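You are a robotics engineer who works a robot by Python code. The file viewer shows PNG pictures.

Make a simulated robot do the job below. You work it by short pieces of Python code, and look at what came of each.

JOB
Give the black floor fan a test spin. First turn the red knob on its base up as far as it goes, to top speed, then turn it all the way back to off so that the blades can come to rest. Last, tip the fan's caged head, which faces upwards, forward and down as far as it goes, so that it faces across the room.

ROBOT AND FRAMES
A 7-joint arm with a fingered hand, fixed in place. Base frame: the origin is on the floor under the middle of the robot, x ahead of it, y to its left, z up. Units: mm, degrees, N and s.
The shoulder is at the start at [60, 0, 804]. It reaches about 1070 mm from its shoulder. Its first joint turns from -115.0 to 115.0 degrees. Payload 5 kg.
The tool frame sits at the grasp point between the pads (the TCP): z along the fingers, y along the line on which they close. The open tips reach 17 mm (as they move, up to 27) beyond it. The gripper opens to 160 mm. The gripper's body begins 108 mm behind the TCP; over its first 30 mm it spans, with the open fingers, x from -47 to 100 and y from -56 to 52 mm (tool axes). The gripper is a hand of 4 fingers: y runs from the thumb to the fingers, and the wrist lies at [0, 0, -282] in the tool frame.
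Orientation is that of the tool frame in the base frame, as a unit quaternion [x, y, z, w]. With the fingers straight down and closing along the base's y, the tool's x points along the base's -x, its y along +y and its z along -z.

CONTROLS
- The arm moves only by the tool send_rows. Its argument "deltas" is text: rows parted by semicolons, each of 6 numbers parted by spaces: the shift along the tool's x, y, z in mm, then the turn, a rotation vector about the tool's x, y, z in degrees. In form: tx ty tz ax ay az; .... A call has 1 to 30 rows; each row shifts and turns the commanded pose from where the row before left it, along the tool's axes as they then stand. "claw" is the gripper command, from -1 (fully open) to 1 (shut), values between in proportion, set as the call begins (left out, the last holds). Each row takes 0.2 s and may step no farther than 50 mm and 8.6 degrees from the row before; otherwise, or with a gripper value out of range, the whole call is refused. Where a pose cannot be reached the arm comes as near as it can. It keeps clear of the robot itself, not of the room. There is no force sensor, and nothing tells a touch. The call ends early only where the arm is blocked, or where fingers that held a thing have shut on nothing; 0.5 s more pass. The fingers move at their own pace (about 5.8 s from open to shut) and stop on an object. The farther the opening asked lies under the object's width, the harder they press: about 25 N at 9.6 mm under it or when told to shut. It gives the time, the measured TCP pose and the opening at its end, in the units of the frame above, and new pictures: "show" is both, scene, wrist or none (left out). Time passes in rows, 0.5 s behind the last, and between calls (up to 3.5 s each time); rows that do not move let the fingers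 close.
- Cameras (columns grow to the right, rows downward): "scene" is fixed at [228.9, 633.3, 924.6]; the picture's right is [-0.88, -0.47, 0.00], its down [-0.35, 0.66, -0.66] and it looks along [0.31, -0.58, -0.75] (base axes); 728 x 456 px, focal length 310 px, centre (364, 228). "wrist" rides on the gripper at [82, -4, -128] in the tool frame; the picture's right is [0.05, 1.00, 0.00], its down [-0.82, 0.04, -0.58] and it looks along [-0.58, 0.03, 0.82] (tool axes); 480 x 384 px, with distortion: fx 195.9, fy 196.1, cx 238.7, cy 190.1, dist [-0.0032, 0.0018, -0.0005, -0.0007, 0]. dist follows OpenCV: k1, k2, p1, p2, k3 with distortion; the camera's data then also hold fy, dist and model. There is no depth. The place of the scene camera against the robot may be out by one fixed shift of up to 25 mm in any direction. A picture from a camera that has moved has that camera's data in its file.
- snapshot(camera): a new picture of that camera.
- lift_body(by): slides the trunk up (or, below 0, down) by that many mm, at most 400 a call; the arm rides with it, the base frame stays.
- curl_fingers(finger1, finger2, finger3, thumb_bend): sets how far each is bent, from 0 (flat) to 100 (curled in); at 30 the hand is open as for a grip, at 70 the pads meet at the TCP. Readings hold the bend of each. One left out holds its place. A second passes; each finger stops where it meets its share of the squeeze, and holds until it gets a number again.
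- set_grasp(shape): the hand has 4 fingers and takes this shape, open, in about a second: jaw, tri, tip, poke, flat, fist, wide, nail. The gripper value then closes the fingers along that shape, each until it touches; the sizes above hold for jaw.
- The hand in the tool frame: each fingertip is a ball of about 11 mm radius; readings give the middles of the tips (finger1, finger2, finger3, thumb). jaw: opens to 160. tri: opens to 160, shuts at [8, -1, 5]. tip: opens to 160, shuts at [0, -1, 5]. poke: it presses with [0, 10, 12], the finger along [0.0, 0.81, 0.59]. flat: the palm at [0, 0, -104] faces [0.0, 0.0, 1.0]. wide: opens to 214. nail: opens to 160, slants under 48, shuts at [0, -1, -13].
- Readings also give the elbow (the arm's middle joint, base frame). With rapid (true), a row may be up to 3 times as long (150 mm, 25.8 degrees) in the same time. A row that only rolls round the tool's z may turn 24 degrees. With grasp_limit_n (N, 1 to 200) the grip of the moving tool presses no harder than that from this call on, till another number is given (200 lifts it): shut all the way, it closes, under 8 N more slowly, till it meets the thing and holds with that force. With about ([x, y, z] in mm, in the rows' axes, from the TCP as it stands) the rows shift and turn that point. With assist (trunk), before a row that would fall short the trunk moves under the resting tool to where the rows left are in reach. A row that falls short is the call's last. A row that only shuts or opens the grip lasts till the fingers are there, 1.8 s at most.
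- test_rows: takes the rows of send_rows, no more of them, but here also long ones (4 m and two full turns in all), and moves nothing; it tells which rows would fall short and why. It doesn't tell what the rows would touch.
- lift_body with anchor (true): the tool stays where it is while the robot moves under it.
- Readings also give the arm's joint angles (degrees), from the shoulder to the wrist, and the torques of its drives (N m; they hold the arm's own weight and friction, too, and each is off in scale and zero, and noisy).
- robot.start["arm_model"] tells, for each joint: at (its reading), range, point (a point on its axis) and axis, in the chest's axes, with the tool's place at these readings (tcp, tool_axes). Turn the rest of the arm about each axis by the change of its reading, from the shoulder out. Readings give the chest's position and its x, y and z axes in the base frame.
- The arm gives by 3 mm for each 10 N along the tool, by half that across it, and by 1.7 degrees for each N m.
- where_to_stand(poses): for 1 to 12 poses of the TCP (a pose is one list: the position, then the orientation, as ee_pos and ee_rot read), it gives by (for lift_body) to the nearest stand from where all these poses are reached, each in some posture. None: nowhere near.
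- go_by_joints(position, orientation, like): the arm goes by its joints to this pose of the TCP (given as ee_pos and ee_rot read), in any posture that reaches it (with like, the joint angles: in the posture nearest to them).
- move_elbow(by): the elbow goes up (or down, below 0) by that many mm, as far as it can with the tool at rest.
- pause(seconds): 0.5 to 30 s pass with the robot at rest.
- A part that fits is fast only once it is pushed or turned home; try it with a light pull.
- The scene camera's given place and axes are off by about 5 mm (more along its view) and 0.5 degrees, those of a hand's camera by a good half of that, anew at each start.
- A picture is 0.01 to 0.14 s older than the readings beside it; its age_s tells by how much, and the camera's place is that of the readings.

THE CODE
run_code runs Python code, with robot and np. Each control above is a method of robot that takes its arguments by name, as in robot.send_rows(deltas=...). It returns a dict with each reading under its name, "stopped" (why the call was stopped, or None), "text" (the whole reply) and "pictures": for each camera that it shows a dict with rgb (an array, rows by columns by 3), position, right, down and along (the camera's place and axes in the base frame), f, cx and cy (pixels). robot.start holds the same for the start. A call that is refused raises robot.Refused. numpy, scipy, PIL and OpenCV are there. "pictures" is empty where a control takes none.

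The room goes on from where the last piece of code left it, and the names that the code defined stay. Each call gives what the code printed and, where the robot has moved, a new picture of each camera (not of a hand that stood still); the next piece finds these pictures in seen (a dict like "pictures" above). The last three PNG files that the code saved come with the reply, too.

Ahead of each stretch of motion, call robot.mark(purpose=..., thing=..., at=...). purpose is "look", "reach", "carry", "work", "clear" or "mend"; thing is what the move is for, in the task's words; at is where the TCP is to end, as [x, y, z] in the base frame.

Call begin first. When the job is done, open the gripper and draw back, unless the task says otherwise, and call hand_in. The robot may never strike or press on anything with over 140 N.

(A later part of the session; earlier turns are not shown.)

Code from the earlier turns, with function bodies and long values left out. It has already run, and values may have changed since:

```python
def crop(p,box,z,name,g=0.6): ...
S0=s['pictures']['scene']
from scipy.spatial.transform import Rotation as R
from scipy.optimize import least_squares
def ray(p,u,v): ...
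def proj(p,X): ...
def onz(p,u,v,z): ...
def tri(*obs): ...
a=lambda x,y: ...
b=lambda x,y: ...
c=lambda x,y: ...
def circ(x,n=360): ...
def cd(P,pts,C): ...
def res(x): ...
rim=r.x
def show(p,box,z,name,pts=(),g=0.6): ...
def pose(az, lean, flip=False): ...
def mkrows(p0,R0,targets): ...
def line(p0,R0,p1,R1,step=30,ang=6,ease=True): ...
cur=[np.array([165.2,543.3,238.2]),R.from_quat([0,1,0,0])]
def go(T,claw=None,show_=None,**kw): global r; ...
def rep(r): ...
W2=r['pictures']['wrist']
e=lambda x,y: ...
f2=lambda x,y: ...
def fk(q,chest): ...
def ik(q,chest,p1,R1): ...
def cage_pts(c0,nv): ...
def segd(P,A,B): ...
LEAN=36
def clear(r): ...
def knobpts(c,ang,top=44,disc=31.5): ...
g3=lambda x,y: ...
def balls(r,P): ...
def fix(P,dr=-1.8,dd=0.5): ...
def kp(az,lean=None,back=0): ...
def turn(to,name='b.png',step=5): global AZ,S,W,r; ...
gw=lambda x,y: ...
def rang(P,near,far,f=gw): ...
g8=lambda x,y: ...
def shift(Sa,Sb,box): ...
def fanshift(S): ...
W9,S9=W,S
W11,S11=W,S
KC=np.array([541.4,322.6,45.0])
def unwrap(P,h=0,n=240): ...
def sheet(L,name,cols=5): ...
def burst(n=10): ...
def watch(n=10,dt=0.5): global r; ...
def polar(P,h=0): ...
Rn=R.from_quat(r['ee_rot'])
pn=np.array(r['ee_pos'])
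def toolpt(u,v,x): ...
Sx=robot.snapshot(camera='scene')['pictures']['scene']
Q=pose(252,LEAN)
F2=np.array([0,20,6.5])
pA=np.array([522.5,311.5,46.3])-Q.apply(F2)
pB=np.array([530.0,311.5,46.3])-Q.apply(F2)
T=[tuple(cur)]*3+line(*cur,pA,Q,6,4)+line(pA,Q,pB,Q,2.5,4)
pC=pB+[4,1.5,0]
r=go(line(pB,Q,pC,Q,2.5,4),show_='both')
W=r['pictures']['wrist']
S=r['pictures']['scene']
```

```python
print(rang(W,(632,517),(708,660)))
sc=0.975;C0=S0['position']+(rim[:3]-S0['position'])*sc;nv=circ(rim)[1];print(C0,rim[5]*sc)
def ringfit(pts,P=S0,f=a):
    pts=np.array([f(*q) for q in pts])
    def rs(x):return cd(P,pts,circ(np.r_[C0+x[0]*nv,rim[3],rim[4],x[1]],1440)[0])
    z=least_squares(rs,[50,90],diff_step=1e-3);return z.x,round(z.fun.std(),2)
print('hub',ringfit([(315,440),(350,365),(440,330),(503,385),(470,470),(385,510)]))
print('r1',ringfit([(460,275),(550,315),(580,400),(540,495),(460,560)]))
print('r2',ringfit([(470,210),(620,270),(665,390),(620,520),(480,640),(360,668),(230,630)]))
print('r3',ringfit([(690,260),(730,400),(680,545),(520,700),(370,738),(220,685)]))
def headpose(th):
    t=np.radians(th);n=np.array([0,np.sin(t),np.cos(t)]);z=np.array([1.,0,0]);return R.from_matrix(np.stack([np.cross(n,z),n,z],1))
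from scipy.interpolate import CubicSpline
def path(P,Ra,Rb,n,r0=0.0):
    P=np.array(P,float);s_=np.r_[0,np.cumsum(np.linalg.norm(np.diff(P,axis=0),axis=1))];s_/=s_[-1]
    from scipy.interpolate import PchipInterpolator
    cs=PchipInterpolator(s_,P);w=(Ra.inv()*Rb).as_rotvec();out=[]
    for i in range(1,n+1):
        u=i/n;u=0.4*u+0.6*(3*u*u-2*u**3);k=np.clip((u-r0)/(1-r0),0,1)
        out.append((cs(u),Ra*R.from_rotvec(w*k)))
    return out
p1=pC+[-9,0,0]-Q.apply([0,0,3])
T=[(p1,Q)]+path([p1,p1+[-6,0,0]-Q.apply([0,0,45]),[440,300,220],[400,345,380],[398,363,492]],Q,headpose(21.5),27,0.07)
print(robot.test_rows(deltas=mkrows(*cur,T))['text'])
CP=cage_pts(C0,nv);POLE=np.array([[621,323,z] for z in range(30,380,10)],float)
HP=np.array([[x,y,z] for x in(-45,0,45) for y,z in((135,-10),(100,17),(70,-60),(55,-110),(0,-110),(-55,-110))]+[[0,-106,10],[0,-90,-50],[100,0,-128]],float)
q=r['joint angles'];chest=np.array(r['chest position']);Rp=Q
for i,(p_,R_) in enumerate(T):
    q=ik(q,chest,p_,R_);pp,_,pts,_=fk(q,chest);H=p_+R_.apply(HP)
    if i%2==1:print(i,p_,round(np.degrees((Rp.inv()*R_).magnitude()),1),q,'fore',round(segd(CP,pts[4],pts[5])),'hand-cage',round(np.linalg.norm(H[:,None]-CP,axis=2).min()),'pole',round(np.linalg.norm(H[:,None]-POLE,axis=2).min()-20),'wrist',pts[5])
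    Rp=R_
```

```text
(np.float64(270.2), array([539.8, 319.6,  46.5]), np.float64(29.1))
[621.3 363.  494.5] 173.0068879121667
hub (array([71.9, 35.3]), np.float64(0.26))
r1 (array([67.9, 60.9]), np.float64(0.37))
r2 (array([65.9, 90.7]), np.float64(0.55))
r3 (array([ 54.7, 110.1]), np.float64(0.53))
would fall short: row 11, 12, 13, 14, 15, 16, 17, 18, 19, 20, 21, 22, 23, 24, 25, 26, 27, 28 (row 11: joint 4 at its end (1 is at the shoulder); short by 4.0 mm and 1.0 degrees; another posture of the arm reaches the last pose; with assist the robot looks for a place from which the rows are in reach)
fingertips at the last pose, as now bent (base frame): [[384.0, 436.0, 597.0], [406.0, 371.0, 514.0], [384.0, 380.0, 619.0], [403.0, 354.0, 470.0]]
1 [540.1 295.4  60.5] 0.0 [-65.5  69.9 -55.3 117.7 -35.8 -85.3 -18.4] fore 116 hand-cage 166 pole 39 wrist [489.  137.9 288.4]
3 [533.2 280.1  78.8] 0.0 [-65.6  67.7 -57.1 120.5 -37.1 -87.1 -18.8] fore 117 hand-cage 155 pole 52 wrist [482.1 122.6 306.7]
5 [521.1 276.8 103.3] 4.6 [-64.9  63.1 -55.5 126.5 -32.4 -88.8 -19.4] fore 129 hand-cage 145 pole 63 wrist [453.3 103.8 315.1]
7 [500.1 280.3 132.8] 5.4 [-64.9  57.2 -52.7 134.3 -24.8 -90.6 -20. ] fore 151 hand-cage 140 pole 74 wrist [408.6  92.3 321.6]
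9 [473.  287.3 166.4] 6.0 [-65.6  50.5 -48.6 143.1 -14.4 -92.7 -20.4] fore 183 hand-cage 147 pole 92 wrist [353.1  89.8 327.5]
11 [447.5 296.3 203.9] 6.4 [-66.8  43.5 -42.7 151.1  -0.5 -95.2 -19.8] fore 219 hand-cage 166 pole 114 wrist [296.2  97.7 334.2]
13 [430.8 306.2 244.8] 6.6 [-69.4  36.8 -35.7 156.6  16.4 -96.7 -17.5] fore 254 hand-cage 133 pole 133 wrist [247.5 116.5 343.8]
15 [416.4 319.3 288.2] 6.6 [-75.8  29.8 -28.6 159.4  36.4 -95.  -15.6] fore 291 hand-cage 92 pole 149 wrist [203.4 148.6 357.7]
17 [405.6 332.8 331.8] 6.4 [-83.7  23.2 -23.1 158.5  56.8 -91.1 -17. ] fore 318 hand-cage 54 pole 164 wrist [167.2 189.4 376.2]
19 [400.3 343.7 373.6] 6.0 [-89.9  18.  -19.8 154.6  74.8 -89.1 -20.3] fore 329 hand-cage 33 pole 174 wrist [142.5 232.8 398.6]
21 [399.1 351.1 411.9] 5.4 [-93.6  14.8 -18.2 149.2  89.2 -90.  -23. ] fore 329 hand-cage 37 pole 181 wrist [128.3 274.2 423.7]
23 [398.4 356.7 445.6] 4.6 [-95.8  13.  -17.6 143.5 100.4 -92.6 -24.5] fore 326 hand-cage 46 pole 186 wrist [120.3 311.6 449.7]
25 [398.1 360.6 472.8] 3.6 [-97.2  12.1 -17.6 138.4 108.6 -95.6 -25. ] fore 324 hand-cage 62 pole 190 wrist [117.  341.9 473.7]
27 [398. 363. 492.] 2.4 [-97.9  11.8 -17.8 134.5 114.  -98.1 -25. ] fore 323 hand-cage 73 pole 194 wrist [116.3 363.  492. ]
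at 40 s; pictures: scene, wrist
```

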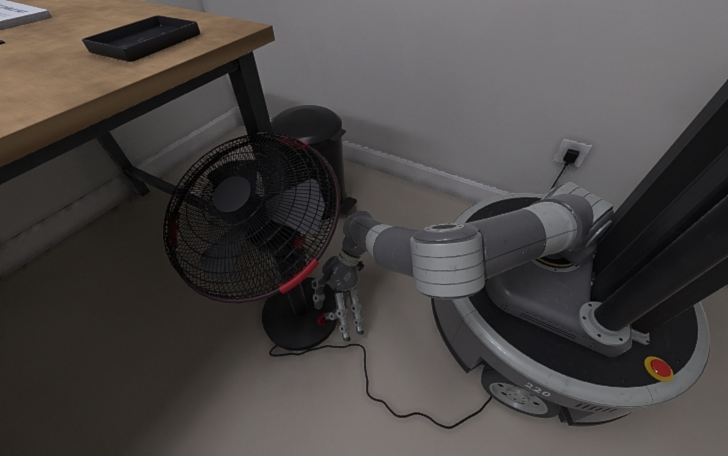

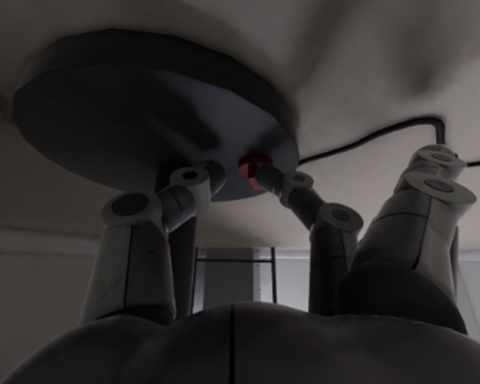

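```python
from scipy.spatial.transform import RotationSpline
from scipy.interpolate import PchipInterpolator
def spl(keys,ts,n):
    cs=PchipInterpolator(ts,np.array([k[0] for k in keys],float));rs=RotationSpline(ts,R.concatenate([k[1] for k in keys]))
    return [(cs(u),rs(u)) for u in np.linspace(0,ts[-1],n+1)[1:]]
p2=p1+[-3,0,0]-Q.apply([0,0,35])
T=[(p1,Q),(0.7*p1+0.3*p2,Q)]+[(p2,Q)]+spl([(p2,Q),([485,305,145],pose(215,37)),([425,350,250],pose(178,55))],[0,6,13],13)
T2=line(*T[-1],[398,363,492],headpose(21.5),35,7)
print(robot.test_rows(deltas=mkrows(*cur,T+T2[1::2]))['text'])
q=r['joint angles'];ok=True;Rp=Q
for i,(p_,R_) in enumerate(T+T2):
    q=ik(q,chest,p_,R_);pp,_,pts,_=fk(q,chest);H=p_+R_.apply(HP)
    if i%2==1:print(i,p_,round(np.degrees((Rp.inv()*R_).magnitude()),1),q,'fore',round(segd(CP,pts[4],pts[5])),'hand-cage',round(np.linalg.norm(H[:,None]-CP,axis=2).min()),'pole',round(np.linalg.norm(H[:,None]-POLE,axis=2).min()-20),'wrist',pts[5])
    Rp=R_
if robot.test_rows(deltas=mkrows(*cur,T))['text'].startswith('every'):
    robot.mark(purpose='clear',thing='red knob',at=[425,350,250])
    r=go(T,claw=-1,show_='both');rep(r)
    W14=r['pictures']['wrist'];S14=r['pictures']['scene'];fanshift(S14)
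    show(W14,(0,0,480,384),3,'a.png')
    u,v=proj(W14,KC)[0].astype(int);print(u,v);show(W14,(u-25,max(0,v-25),u+25,max(0,v-25)+50),16,'b.png')
```

```text
every row is in reach
fingertips at the last pose, as now bent (base frame): [[386.0, 439.0, 586.0], [407.0, 372.0, 505.0], [387.0, 385.0, 610.0], [403.0, 353.0, 462.0]]
1 [539.5 295.6  62.5] 0.0 [-65.7  69.6 -55.5 117.9 -35.9 -85.4 -18.3] fore 116 hand-cage 164 pole 39 wrist [488.3 138.2 290.4]
3 [525.2 284.8  91. ] 6.2 [-69.7  65.4 -58.  124.5 -35.8 -82.8 -16.1] fore 129 hand-cage 144 pole 56 wrist [457.4 133.6 318.8]
5 [509.4 291.9 110.7] 6.3 [-78.5  61.5 -59.9 130.9 -34.  -72.5  -9.6] fore 154 hand-cage 130 pole 73 wrist [411.9 159.3 339.4]
7 [493.2 300.3 133. ] 6.1 [-88.7  57.8 -62.5 135.4 -33.7 -59.8  -2.2] fore 174 hand-cage 121 pole 93 wrist [368.5 190.9 360.6]
9 [476.7 310.  157.7] 5.8 [-100.1   55.   -65.2  138.5  -32.4  -45.3    3.9] fore 189 hand-cage 123 pole 114 wrist [322.9 225.1 377.9]
11 [459.8 321.6 185.5] 5.9 [-112.2   54.1  -67.8  139.8  -29.6  -29.1    8.2] fore 206 hand-cage 141 pole 136 wrist [275.1 263.3 390.1]
13 [442.6 335.  216.4] 5.9 [-122.9   54.4  -69.6  138.   -28.   -10.4   11.3] fore 233 hand-cage 146 pole 161 wrist [230.6 307.4 399.8]
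15 [425. 350. 250.] 5.9 [-129.7   54.4  -70.2  133.   -27.9   10.4   11.8] fore 258 hand-cage 131 pole 178 wrist [194.4 358.  411.6]
17 [422.8 351.1 270. ] 3.6 [-133.6   56.2  -74.1  134.7  -25.2    8.5   15.8] fore 265 hand-cage 110 pole 177 wrist [185.1 350.8 421.2]
19 [419.3 352.8 301.3] 5.2 [-138.8   59.4  -79.4  136.8  -20.9    6.5   21.6] fore 276 hand-cage 69 pole 175 wrist [171.2 341.9 434.2]
21 [415.  354.8 339.8] 6.2 [-143.9   64.   -84.7  138.5  -15.5    5.7   28. ] fore 289 hand-cage 27 pole 177 wrist [155.4 335.5 447.5]
23 [410.3 357.1 381.5] 6.5 [-147.8   69.6  -89.3  139.   -10.2    6.6   34.3] fore 302 hand-cage 6 pole 197 wrist [140.6 334.6 459.6]
25 [405.8 359.2 422.1] 6.2 [-149.9   75.4  -93.2  138.4   -5.5    9.2   39.9] fore 312 hand-cage 16 pole 197 wrist [129.  340.  470.6]
27 [401.8 361.1 457.5] 5.2 [-150.4   80.7  -96.4  136.9   -2.1   12.8   44.5] fore 319 hand-cage 43 pole 195 wrist [121.3 349.5 480.8]
29 [398.9 362.6 483.7] 3.6 [-149.9   84.5  -98.9  135.2    0.    16.1   47.8] fore 322 hand-cage 66 pole 194 wrist [117.3 359.3 489.1]
t 46.4 pos [424.3, 348.3, 250.5] err [-0.7 -1.7  0.5] rot err [-0.   0.2 -0.2] w 159.7
 q [-89.6, 25.7, -21.9, 133.4, 105.5, -49.3, -105.2] tq [-0.11, -17.53, -2.55, -7.15, -0.4, -1.46, 0.18] elbow [77.4, 201.1, 760.0] chest [-0.6, -0.4, 423.0]
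 tips [[30.0, 124.7, -14.6], [-0.4, 91.0, 7.3], [-29.5, 124.9, -15.0], [0.0, -92.0, 3.9]] [1.0, 30.0, 1.0, 30.0]
clip ([-0.44, 0.5], 0.87) base ([0.1, 0.52], 1.0) hub ([-0.38, 0.92], 0.67)
225 32
at 46 s; pictures: scene, wrist, a.png, b.png
```

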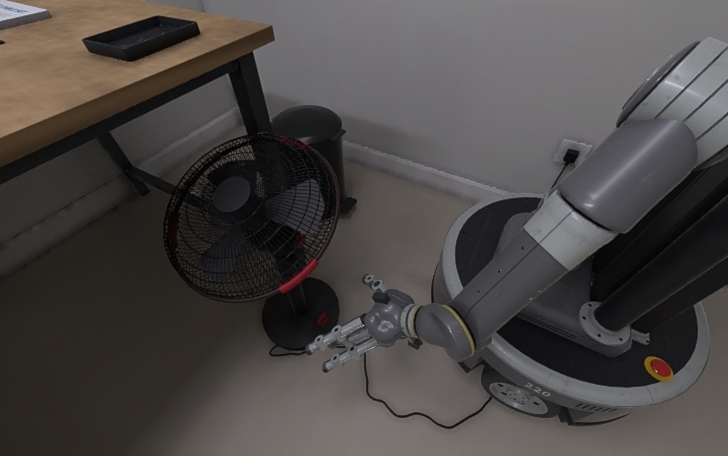

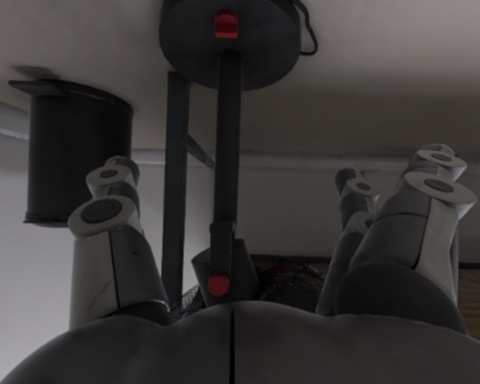

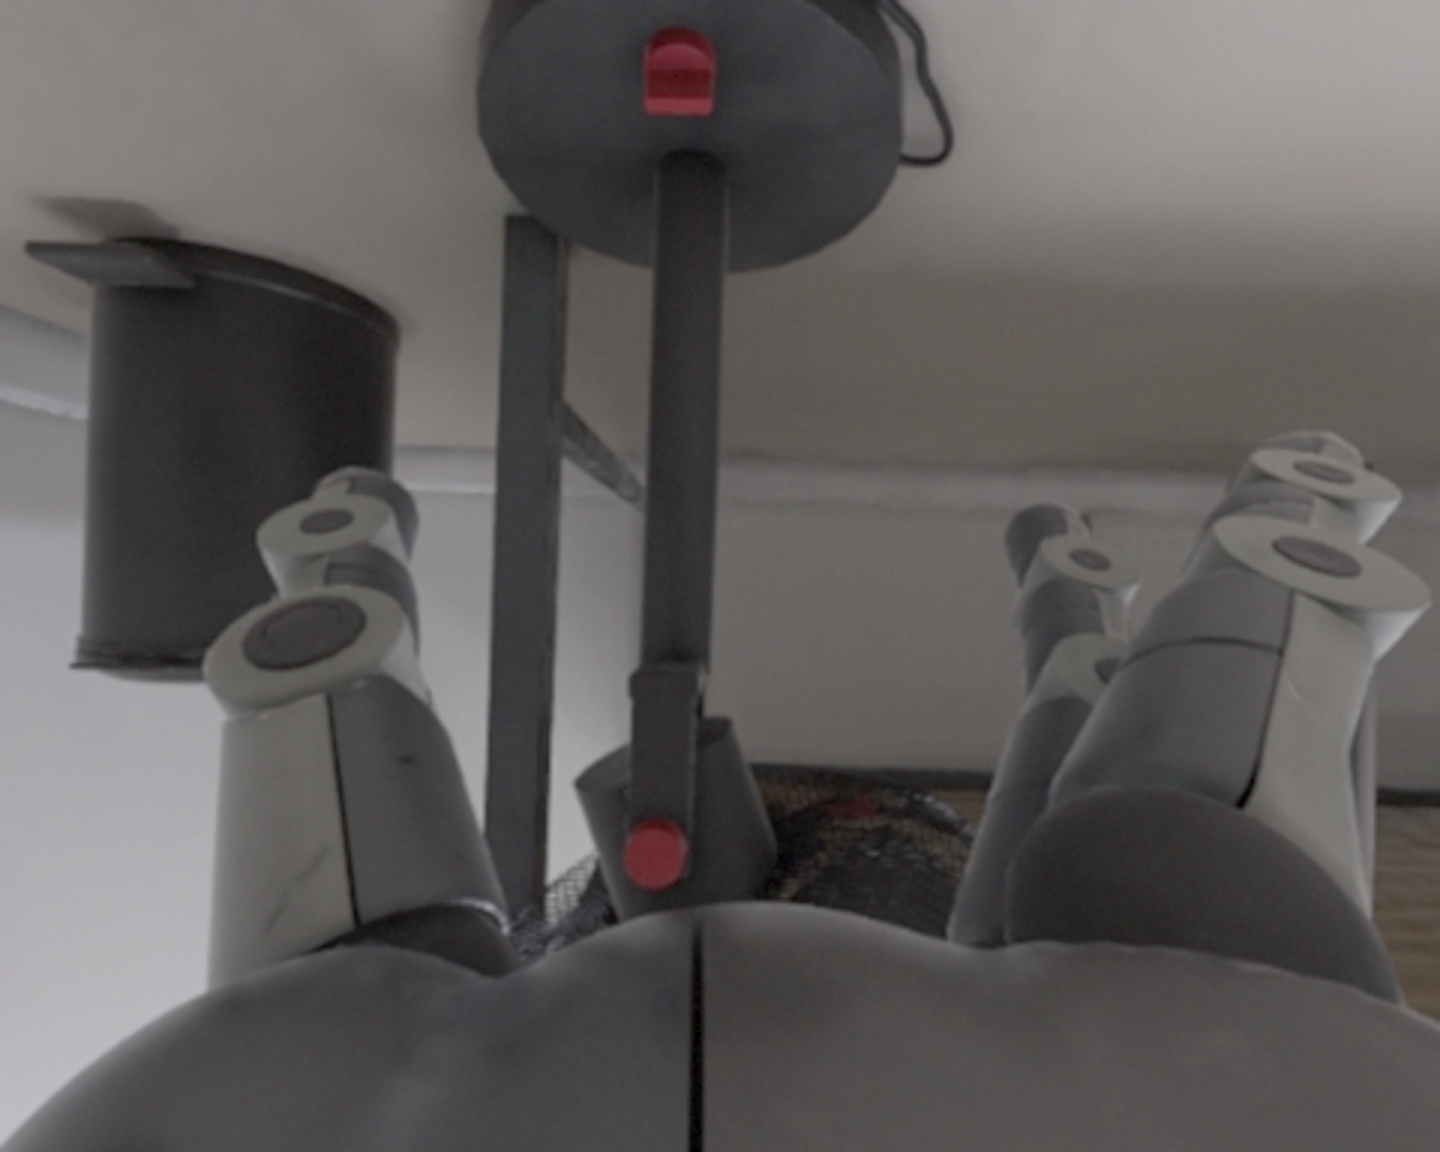

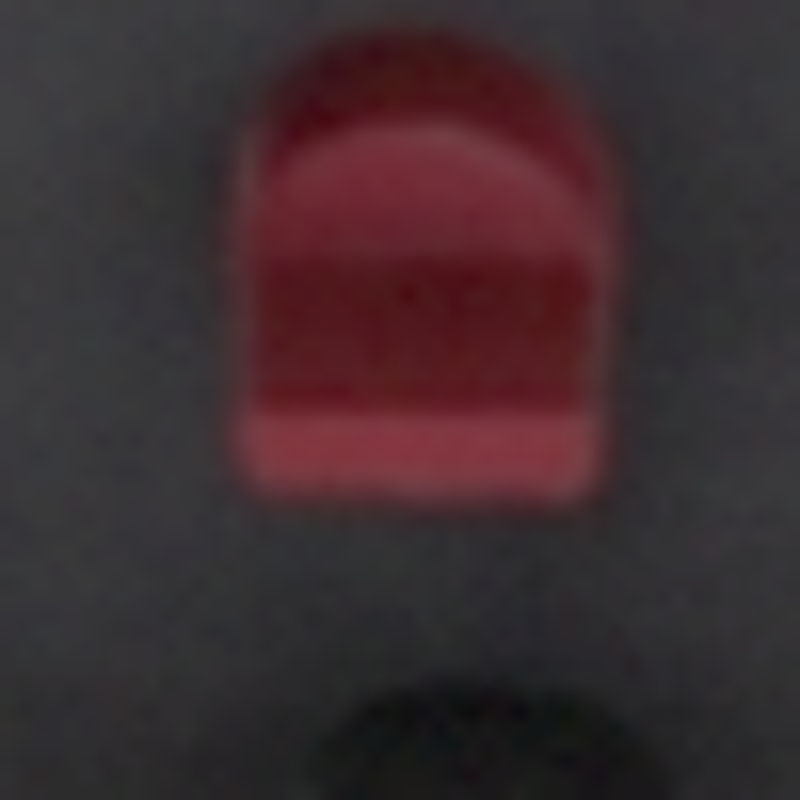

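```python
def redc(P,box,th=25):
    A_=np.asarray(P['rgb']).astype(float)[box[1]:box[3],box[0]:box[2]];m=A_[...,0]-A_[...,1];m=m>m.max()*0.45
    ys,xs=np.nonzero(m);return xs.mean()+box[0],ys.mean()+box[1]
pw=redc(W14,(203,270,235,300));print(pw)
for P in (S14,S11,S9):
    ps=redc(P,(290,231,310,251));print(ps,tri((fix(W14),*pw),(P,*ps)))
g16=lambda x,y:(200+x/16-.5,7+y/16-.5)
print(rang(fix(W14),(240,455),(600,460),g16))
o,d=ray(fix(W14),*pw)
for x in (545,555,565):print(o+d*(x-o[0])/d[0])
Ra=cur[1];Rb=headpose(21.5)
T2=path([cur[0],[396,355,340],[392,360,430],[405,363,490]],Ra,Rb,15)
PIV=np.array([621,323,385.])
def arc(th,x=510,L=113):
    Qh=headpose(th);return np.array([x,PIV[1],PIV[2]])+Qh.apply([0,L,0]),Qh
print(robot.test_rows(deltas=mkrows(*cur,T2+[arc(t) for t in np.linspace(21.5,115,13)]))['text'])
q=r['joint angles']
for i,(p_,R_) in enumerate(T2+[arc(t) for t in np.linspace(21.5,115,13)]):
    q=ik(q,chest,p_,R_);H=p_+R_.apply(HP)
    print(i,p_,q,'hand-cage',round(np.linalg.norm(H[:,None]-CP,axis=2).min()))
```

```text
(np.float64(217.8463687150838), np.float64(284.49441340782124))
(np.float64(299.2621359223301), np.float64(241.62135922330097)) (array([555.3, 323.5, 395.9]), [0.7, 0.7])
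(np.float64(298.89565217391305), np.float64(241.17391304347825)) (array([556.4, 323.3, 396.5]), [0.6, 0.6])
(np.float64(299.156862745098), np.float64(240.81372549019608)) (array([556.4, 322.9, 396.7]), [0.2, 0.2])
(np.float64(271.8), array([544.4, 320.7,  46.5]), np.float64(31.2))
[545.  323.8 391.2]
[555.  322.9 396.1]
[565.  321.9 401. ]
every row is in reach
fingertips at the last pose, as now bent (base frame): [[496.0, 525.0, 257.0], [518.0, 507.0, 299.0], [496.0, 551.0, 311.0], [515.0, 341.0, 376.0]]
0 [421.3 350.4 257.9] [ -90.7   25.1  -22.3  133.9  104.8  -50.5 -101.6] hand-cage 126
1 [416.3 351.1 268.9] [-92.3  23.7 -22.7 135.1 104.2 -52.3 -96.8] hand-cage 114
2 [410.5 351.8 282.8] [-94.2  22.1 -23.2 136.3 103.8 -54.9 -91. ] hand-cage 97
3 [404.6 352.7 299.1] [-96.3  20.5 -23.6 137.5 103.8 -58.  -84.6] hand-cage 79
4 [399.6 353.7 317.2] [-98.4  18.8 -24.1 138.6 104.  -61.6 -77.9] hand-cage 61
5 [396.3 354.8 336.9] [-100.3   17.3  -24.7  139.3  104.5  -65.5  -71. ] hand-cage 40
6 [394.7 356.  357.5] [-102.1   16.1  -25.4  139.6  105.1  -69.5  -64.2] hand-cage 27
7 [393.4 357.2 378.9] [-103.7   15.   -26.   139.7  106.1  -73.7  -57.6] hand-cage 17
8 [392.5 358.4 400.1] [-105.2   14.1  -26.6  139.4  107.4  -77.9  -51.4] hand-cage 22
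9 [392.1 359.5 420.4] [-106.5   13.5  -27.3  138.8  108.8  -81.9  -45.5] hand-cage 27
10 [392.4 360.5 439.1] [-107.5   13.2  -28.   138.   110.1  -85.5  -40.1] hand-cage 37
11 [395.1 361.3 455.9] [-108.2   13.1  -28.7  137.1  111.   -88.4  -35.4] hand-cage 46
12 [398.8 362.  470.3] [-108.5   13.2  -29.5  136.1  111.6  -90.6  -31.5] hand-cage 56
13 [402.3 362.6 481.8] [-108.7   13.3  -30.2  135.1  112.   -92.3  -28.4] hand-cage 62
14 [405. 363. 490.] [-108.8   13.4  -30.7  134.4  112.3  -93.4  -26.3] hand-cage 66
15 [510.  364.4 490.1] [-97.1  18.3 -35.1 128.9  95.5 -79.  -29.1] hand-cage 26
16 [510.  378.3 483.6] [-96.8  20.7 -34.3 126.9  96.6 -78.5 -36.9] hand-cage 26
17 [510.  391.1 475.1] [-96.5  23.1 -33.5 125.1  97.6 -78.2 -44.4] hand-cage 24
18 [510.  402.7 465.1] [-96.   25.6 -32.7 123.4  98.5 -77.9 -51.7] hand-cage 13
19 [510.  412.8 453.5] [-95.6  28.  -31.9 121.9  99.2 -77.8 -58.7] hand-cage 14
20 [510.  421.3 440.7] [-95.1  30.4 -31.1 120.7  99.9 -77.7 -65.5] hand-cage 18
21 [510.  428.  426.9] [-94.5  32.8 -30.3 119.6 100.4 -77.8 -72.1] hand-cage 12
22 [510.  432.7 412.3] [-94.   35.  -29.5 118.8 100.8 -77.9 -78.4] hand-cage 15
23 [510.  435.3 397.1] [-93.4  37.1 -28.8 118.2 101.  -78.2 -84.6] hand-cage 26
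24 [510.  436.  381.8] [-92.9  39.2 -28.1 117.9 101.2 -78.5 -90.5] hand-cage 28
25 [510.  434.5 366.5] [-92.4  41.1 -27.5 117.9 101.2 -78.8 -96.2] hand-cage 47
26 [510.  430.9 351.6] [ -91.9   42.8  -26.9  118.1  101.   -79.2 -101.8] hand-cage 47
27 [510.  425.4 337.2] [ -91.4   44.4  -26.4  118.6  100.8  -79.6 -107.2] hand-cage 46
at 46 s; pictures: scene, wrist
```

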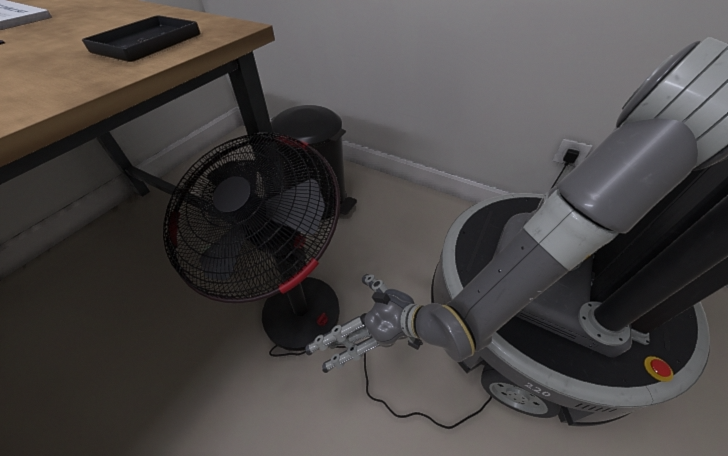

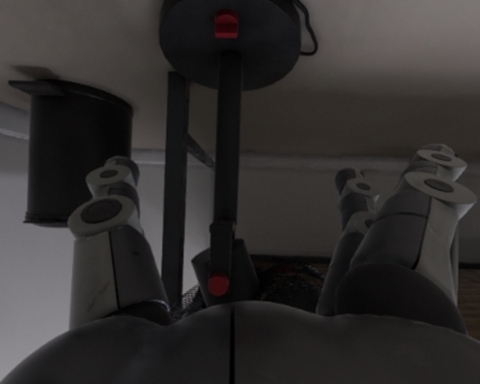

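```python
PIV=np.array([621,323.2,396.2])
def arc(th,x=510,L=106):
    Qh=headpose(th);return np.array([x,PIV[1],PIV[2]])+Qh.apply([0,L,0]),Qh
pe=arc(21.5,405)[0]
T2=path([cur[0],[385,358,345],[383,362,430],pe],Ra,Rb,15)
tx=robot.test_rows(deltas=mkrows(*cur,T2))['text'];print(tx)
print([round(np.linalg.norm((p_+R_.apply(HP))[:,None]-CP,axis=2).min()) for p_,R_ in T2])
if tx.startswith('every'):
    robot.mark(purpose='reach',thing="fan's caged head",at=[float(x) for x in pe])
    r=go(T2);r=robot.set_grasp(shape='jaw');rep(r)
    W15=robot.snapshot(camera='wrist')['pictures']['wrist']
    def ring(h,rad,th=21.5,n=72,L=106):
        Qh=headpose(th);t=np.linspace(0,2*np.pi,n)
        return PIV+Qh.apply(np.stack([rad*np.cos(t),L+h+0*t,rad*np.sin(t)],1))
    show(fix(W15),(0,0,480,384),3,'a.png',[ring(0,173),[[555,323.2,396.2]]])
```

```text
every row is in reach
fingertips at the last pose, as now bent (base frame): [[391.0, 435.0, 600.0], [413.0, 394.0, 579.0], [391.0, 379.0, 622.0], [410.0, 327.0, 409.0]]
[127, 115, 100, 85, 66, 48, 37, 25, 31, 37, 46, 54, 62, 66, 69]
t 50.7 pos [405.4, 360.9, 494.7] err [ 0.4 -1.1 -0.1] rot err [-0.2  0.2 -0.3] w 159.7
 q [-92.3, 11.2, -13.0, 134.5, 113.1, -98.6, -25.5] tq [-0.22, -13.8, -1.12, -8.98, -0.99, -1.79, 0.19] elbow [61.8, 114.7, 798.4] chest [-0.6, -0.4, 423.4]
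 tips [[29.8, 92.2, 6.4], [-0.4, 91.0, 7.3], [-30.5, 91.9, 6.1], [0.0, -92.0, 3.9]] [29.0, 30.0, 29.0, 28.0]
at 51 s; pictures: scene, wrist, a.png
```

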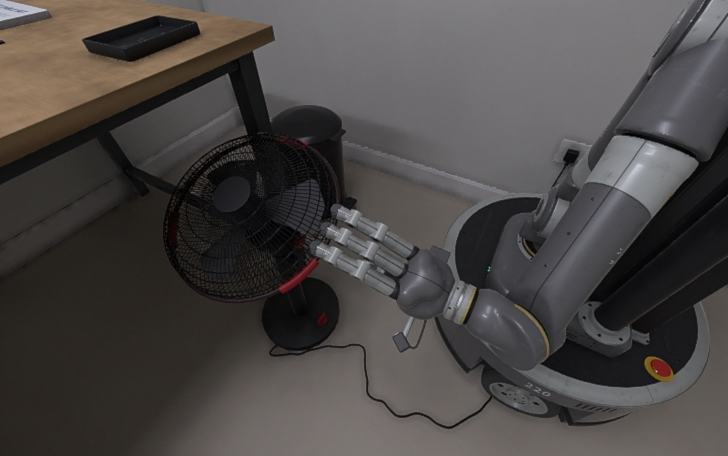

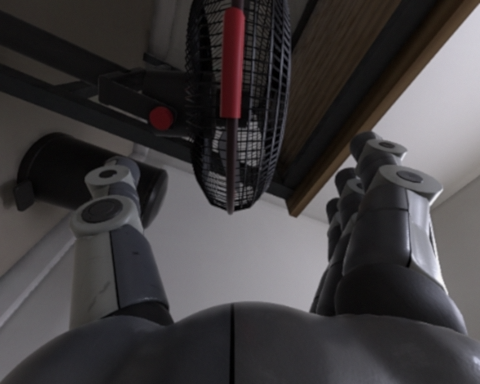

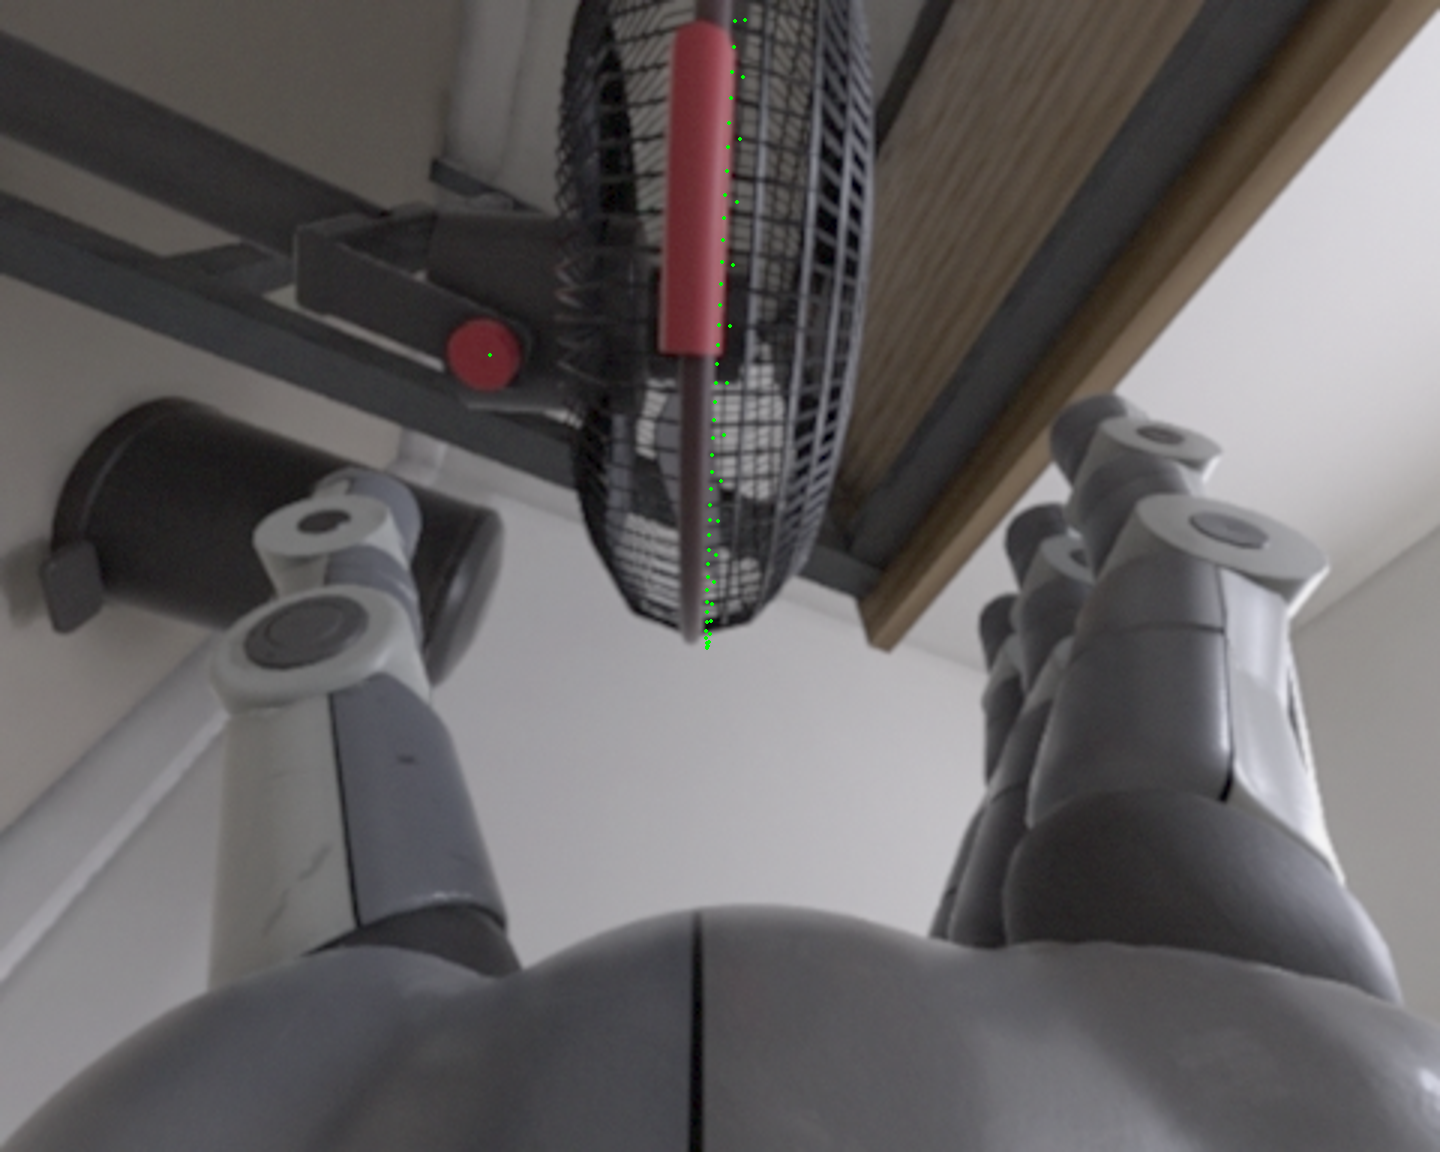

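```python
p15=redc(W15,(143,100,180,136));print(p15)
print(tri((fix(W14),*pw),(fix(W15),*p15)),tri((W14,*pw),(W15,*p15)))
print(tri((fix(W14),*pw),(fix(W15),*p15),(S14,299.26,241.6)))
t3=lambda x,y:(x/3-.5,y/3-.5)
F=fix(W15)
pts=np.array([t3(*q) for q in [(712,5),(705,40),(697,200),(691,345),(696,370),(691,500),(691,635)]])
def rs(x):
    out=[]
    Qh=headpose(x[0])
    t=np.linspace(np.pi*0.9,2.1*np.pi,1500)
    C=PIV+Qh.apply(np.stack([173*np.cos(t),x[1]+0*t,173*np.sin(t)],1));uv=proj(F,C)
    near=uv[np.argmax(uv[:,1]):np.argmin(uv[:,1])][::-1]
    return np.interp(pts[:,1],near[:,1],near[:,0])-pts[:,0]
z=least_squares(rs,[21.5,100],diff_step=1e-3);print(z.x,z.fun)
th0,L0=z.x
show(F,(150,0,320,230),5,'a.png',[ring(0,173,th0,L=L0),ring(62,112,th0,L=L0),ring(-54,112,th0,L=L0)])
```

```text
(np.float64(160.48325358851673), np.float64(117.811004784689))
(array([551.5, 323.4, 394.3]), [0.2, 0.2]) (array([553.6, 324.4, 395.1]), [0.4, 0.4])
(array([554.9, 323. , 394.7]), [1.1, 1.5, 1.3])
[21.8 96.5] [-1.5  0.3  0.9  1.3 -0.6 -0.1 -0.6]
at 51 s; pictures: a.png
```

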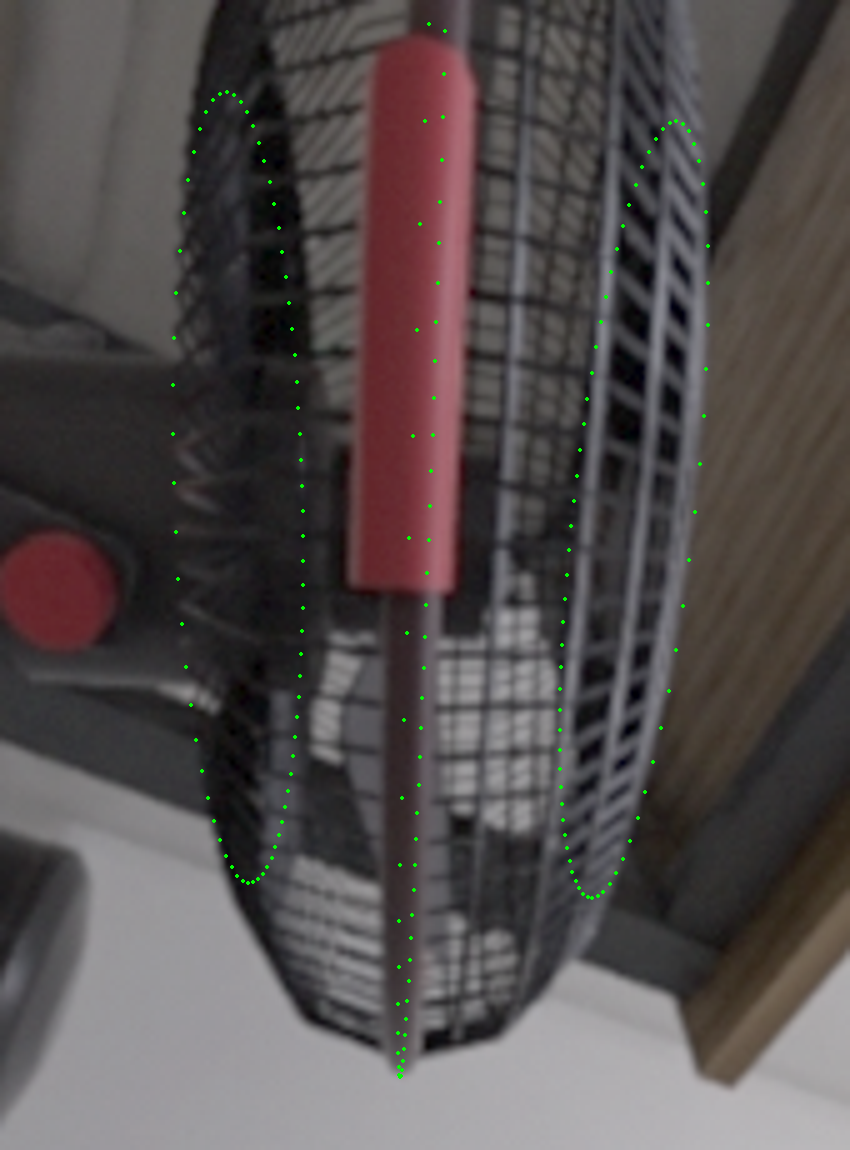

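```python
PIV=np.array([621,323.5,394.8]);BIAS=np.array([0,0.8,0.3])
def arc(th,x=510,L=102.5):
    Qh=headpose(th);return np.array([x,PIV[1],PIV[2]])+BIAS+Qh.apply([0,L,0]),Qh
TH=22.0
robot.mark(purpose='reach',thing="fan's caged head",at=[float(x) for x in arc(TH)[0]])
r=go(line(*cur,*arc(TH),step=22),claw=-0.85,grasp_limit_n=200);rep(r);rfree=r
r=go([arc(TH)]*3,claw=1,show_='both');rep(r)
W16=r['pictures']['wrist'];S16=r['pictures']['scene'];fanshift(S16)
show(W16,(0,0,480,384),2,'a.png')
```

```text
t 52.5 pos [511.8, 362.2, 489.3] err [ 1.8 -0.5 -0.8] rot err [-0.3 -0.1  0.1] w 147.3
 q [-80.9, 16.0, -17.4, 129.4, 95.4, -85.3, -28.5] tq [0.19, -16.82, -2.3, -9.72, -0.9, -1.71, 0.26] elbow [94.5, 138.1, 784.7] chest [-0.6, -0.4, 423.4]
 tips [[30.2, 83.7, 5.3], [-0.3, 84.2, 6.2], [-29.8, 83.8, 6.2], [-0.5, -87.0, 4.1]] [33.0, 33.0, 33.0, 33.0]
t 55.4 pos [511.5, 362.3, 489.7] err [ 1.5 -0.4 -0.4] rot err [-0.2 -0.   0.1] w 107.8
 q [-80.9, 15.9, -17.4, 129.3, 95.5, -85.3, -28.6] tq [1.14, -16.28, -2.56, -8.48, -0.07, -1.56, 0.16] elbow [94.5, 138.1, 784.7] chest [-0.6, -0.4, 423.4]
 tips [[30.1, 64.9, 5.7], [0.1, 66.0, 5.6], [-30.9, 64.6, 5.6], [-0.2, -63.8, 4.0]] [43.0, 42.0, 43.0, 44.0]
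clip ([-1.11, 0.98], 0.69) base ([0.08, 0.53], 1.0) hub ([-0.38, 0.86], 0.67)
at 55 s; pictures: scene, wrist, a.png
```

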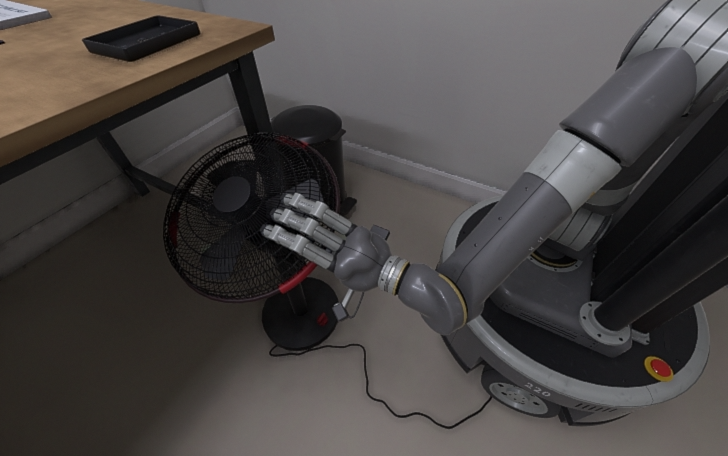

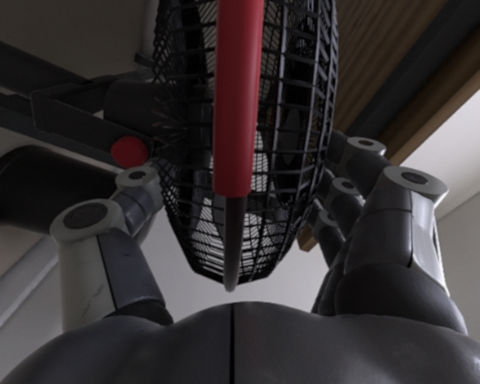

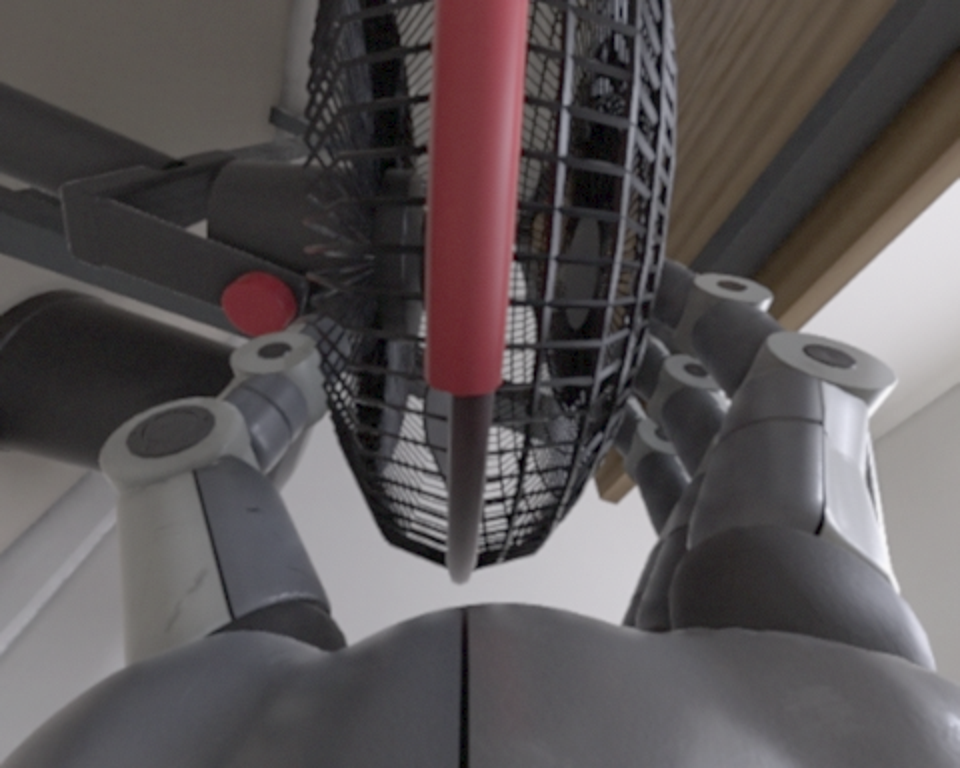

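```python
def tilt(to,step=3):
    global TH,r,W,S
    n=int(np.ceil(abs(to-TH)/step))
    robot.mark(purpose='work',thing="fan's caged head",at=[float(x) for x in arc(to)[0]])
    r=go([arc(z) for z in np.linspace(TH,to,n+1)[1:]],show_='both');TH=to;rep(r)
    W=r['pictures']['wrist'];S=r['pictures']['scene']
    pc=redc(W,(95,120,165,185));o,d=ray(fix(W),*pc);print('cap',pc,o+d*(552-o[0])/d[0])
    print('base',shift(S16,S,(256,310,290,346)),'knob',shift(S16,S,(310,308,332,330)),'clip in hand',shift(W16,W,(200,170,270,240)),'far rim',shift(W16,W,(190,250,270,296)))
    show(W,(0,0,480,384),2,'a.png')
pc=redc(W16,(95,120,165,185));o,d=ray(fix(W16),*pc);print('cap',pc,o+d*(552-o[0])/d[0])
tilt(40)
```

```text
cap (np.float64(128.85437997724688), np.float64(151.78043230944255)) [552.  323.9 392.3]
t 56.9 pos [510.5, 387.7, 474.5] err [ 0.5 -2.5  0.9] rot err [ 1.4 -0.3 -0. ] w 107.9
 q [-81.0, 20.4, -16.1, 125.7, 97.5, -86.0, -44.3] tq [-1.23, -14.7, -0.1, -7.39, -0.52, -0.8, -0.42] elbow [98.7, 165.8, 772.3] chest [-0.7, -0.5, 423.5]
 tips [[30.0, 65.6, 5.7], [0.1, 66.0, 5.6], [-30.9, 64.6, 5.6], [-0.2, -63.8, 4.0]] [42.0, 42.0, 43.0, 44.0]
cap (np.float64(128.98466981132077), np.float64(151.6816037735849)) [552.  323.3 394.1]
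base ([1.05, 1.98], 0.97) knob ([-1.45, 1.15], 0.85) clip in hand ([-1.1, -0.17], 0.37) far rim ([-0.42, 0.28], 0.98)
at 57 s; pictures: scene, wrist, a.png
```

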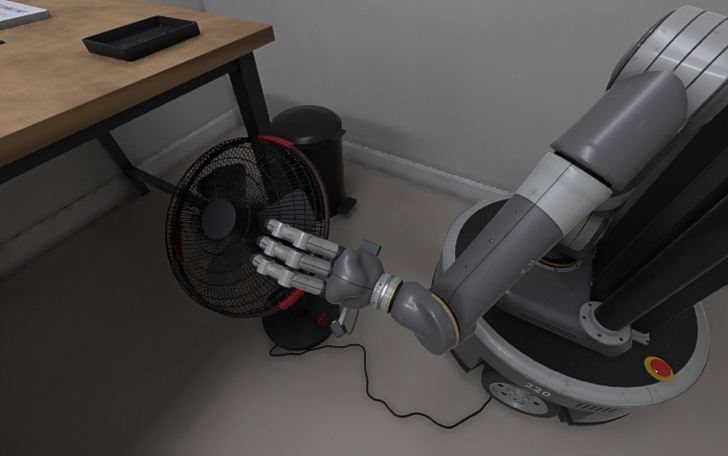

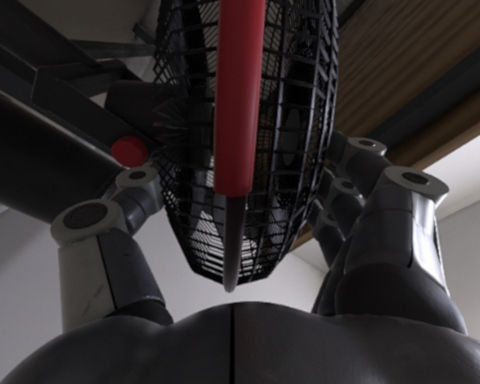

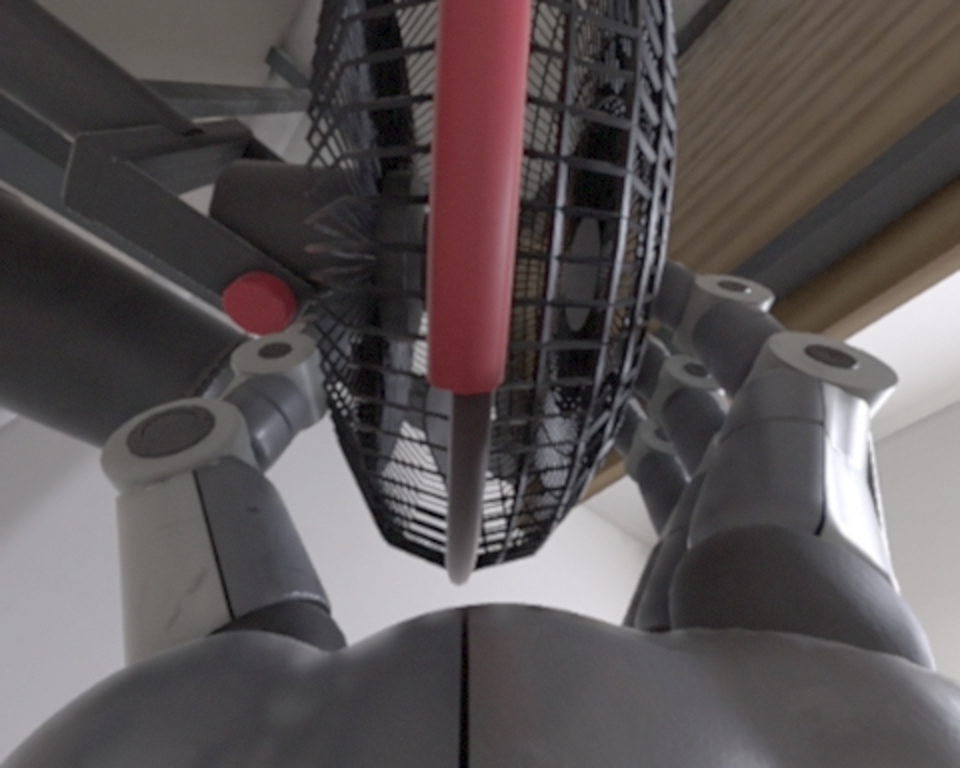

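```python
print(redc(S16,(310,308,334,332)),redc(S,(310,308,334,332)))
def tilt(to,step=3):
    global TH,r,W,S
    n=int(np.ceil(abs(to-TH)/step))
    robot.mark(purpose='work',thing="fan's caged head",at=[float(x) for x in arc(to)[0]])
    r=go([arc(z) for z in np.linspace(TH,to,n+1)[1:]],show_='both');TH=to;rep(r)
    W=r['pictures']['wrist'];S=r['pictures']['scene']
    pc=redc(W,(95,120,165,185));o,d=ray(fix(W),*pc);print('cap',np.array(pc),o+d*(552-o[0])/d[0],'knob',np.array(redc(S,(310,308,334,332))))
    show(W,(0,0,480,384),2,'a.png',[[[621,323.5+dy,z] for z in range(30,320,10) for dy in(-20,20)]])
    t=np.linspace(0,6.28,40);show(S,(150,130,370,380),4,'b.png',[np.stack([620+119*np.cos(t),327+119*np.sin(t),25+0*t],1)])
tilt(68,4)
```

```text
(np.float64(322.032967032967), np.float64(319.14285714285717)) (np.float64(321.9895833333333), np.float64(319.3541666666667))
t 58.7 pos [509.1, 418.9, 433.5] err [-0.9 -0.4  0. ] rot err [ 0.8 -0.3  0. ] w 107.8
 q [-81.8, 28.4, -15.7, 121.4, 99.4, -86.9, -69.1] tq [0.12, -17.55, -2.16, -7.21, -0.17, -0.66, -0.1] elbow [100.8, 214.8, 743.5] chest [-0.7, -0.5, 422.6]
 tips [[30.0, 65.6, 5.7], [0.1, 66.0, 5.6], [-30.9, 64.6, 5.6], [-0.2, -63.8, 4.0]] [43.0, 42.0, 43.0, 44.0]
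cap [129.1 152.7] [552.  322.9 394.4] knob [327.4 327.7]
at 59 s; pictures: scene, wrist, a.png, b.png
```

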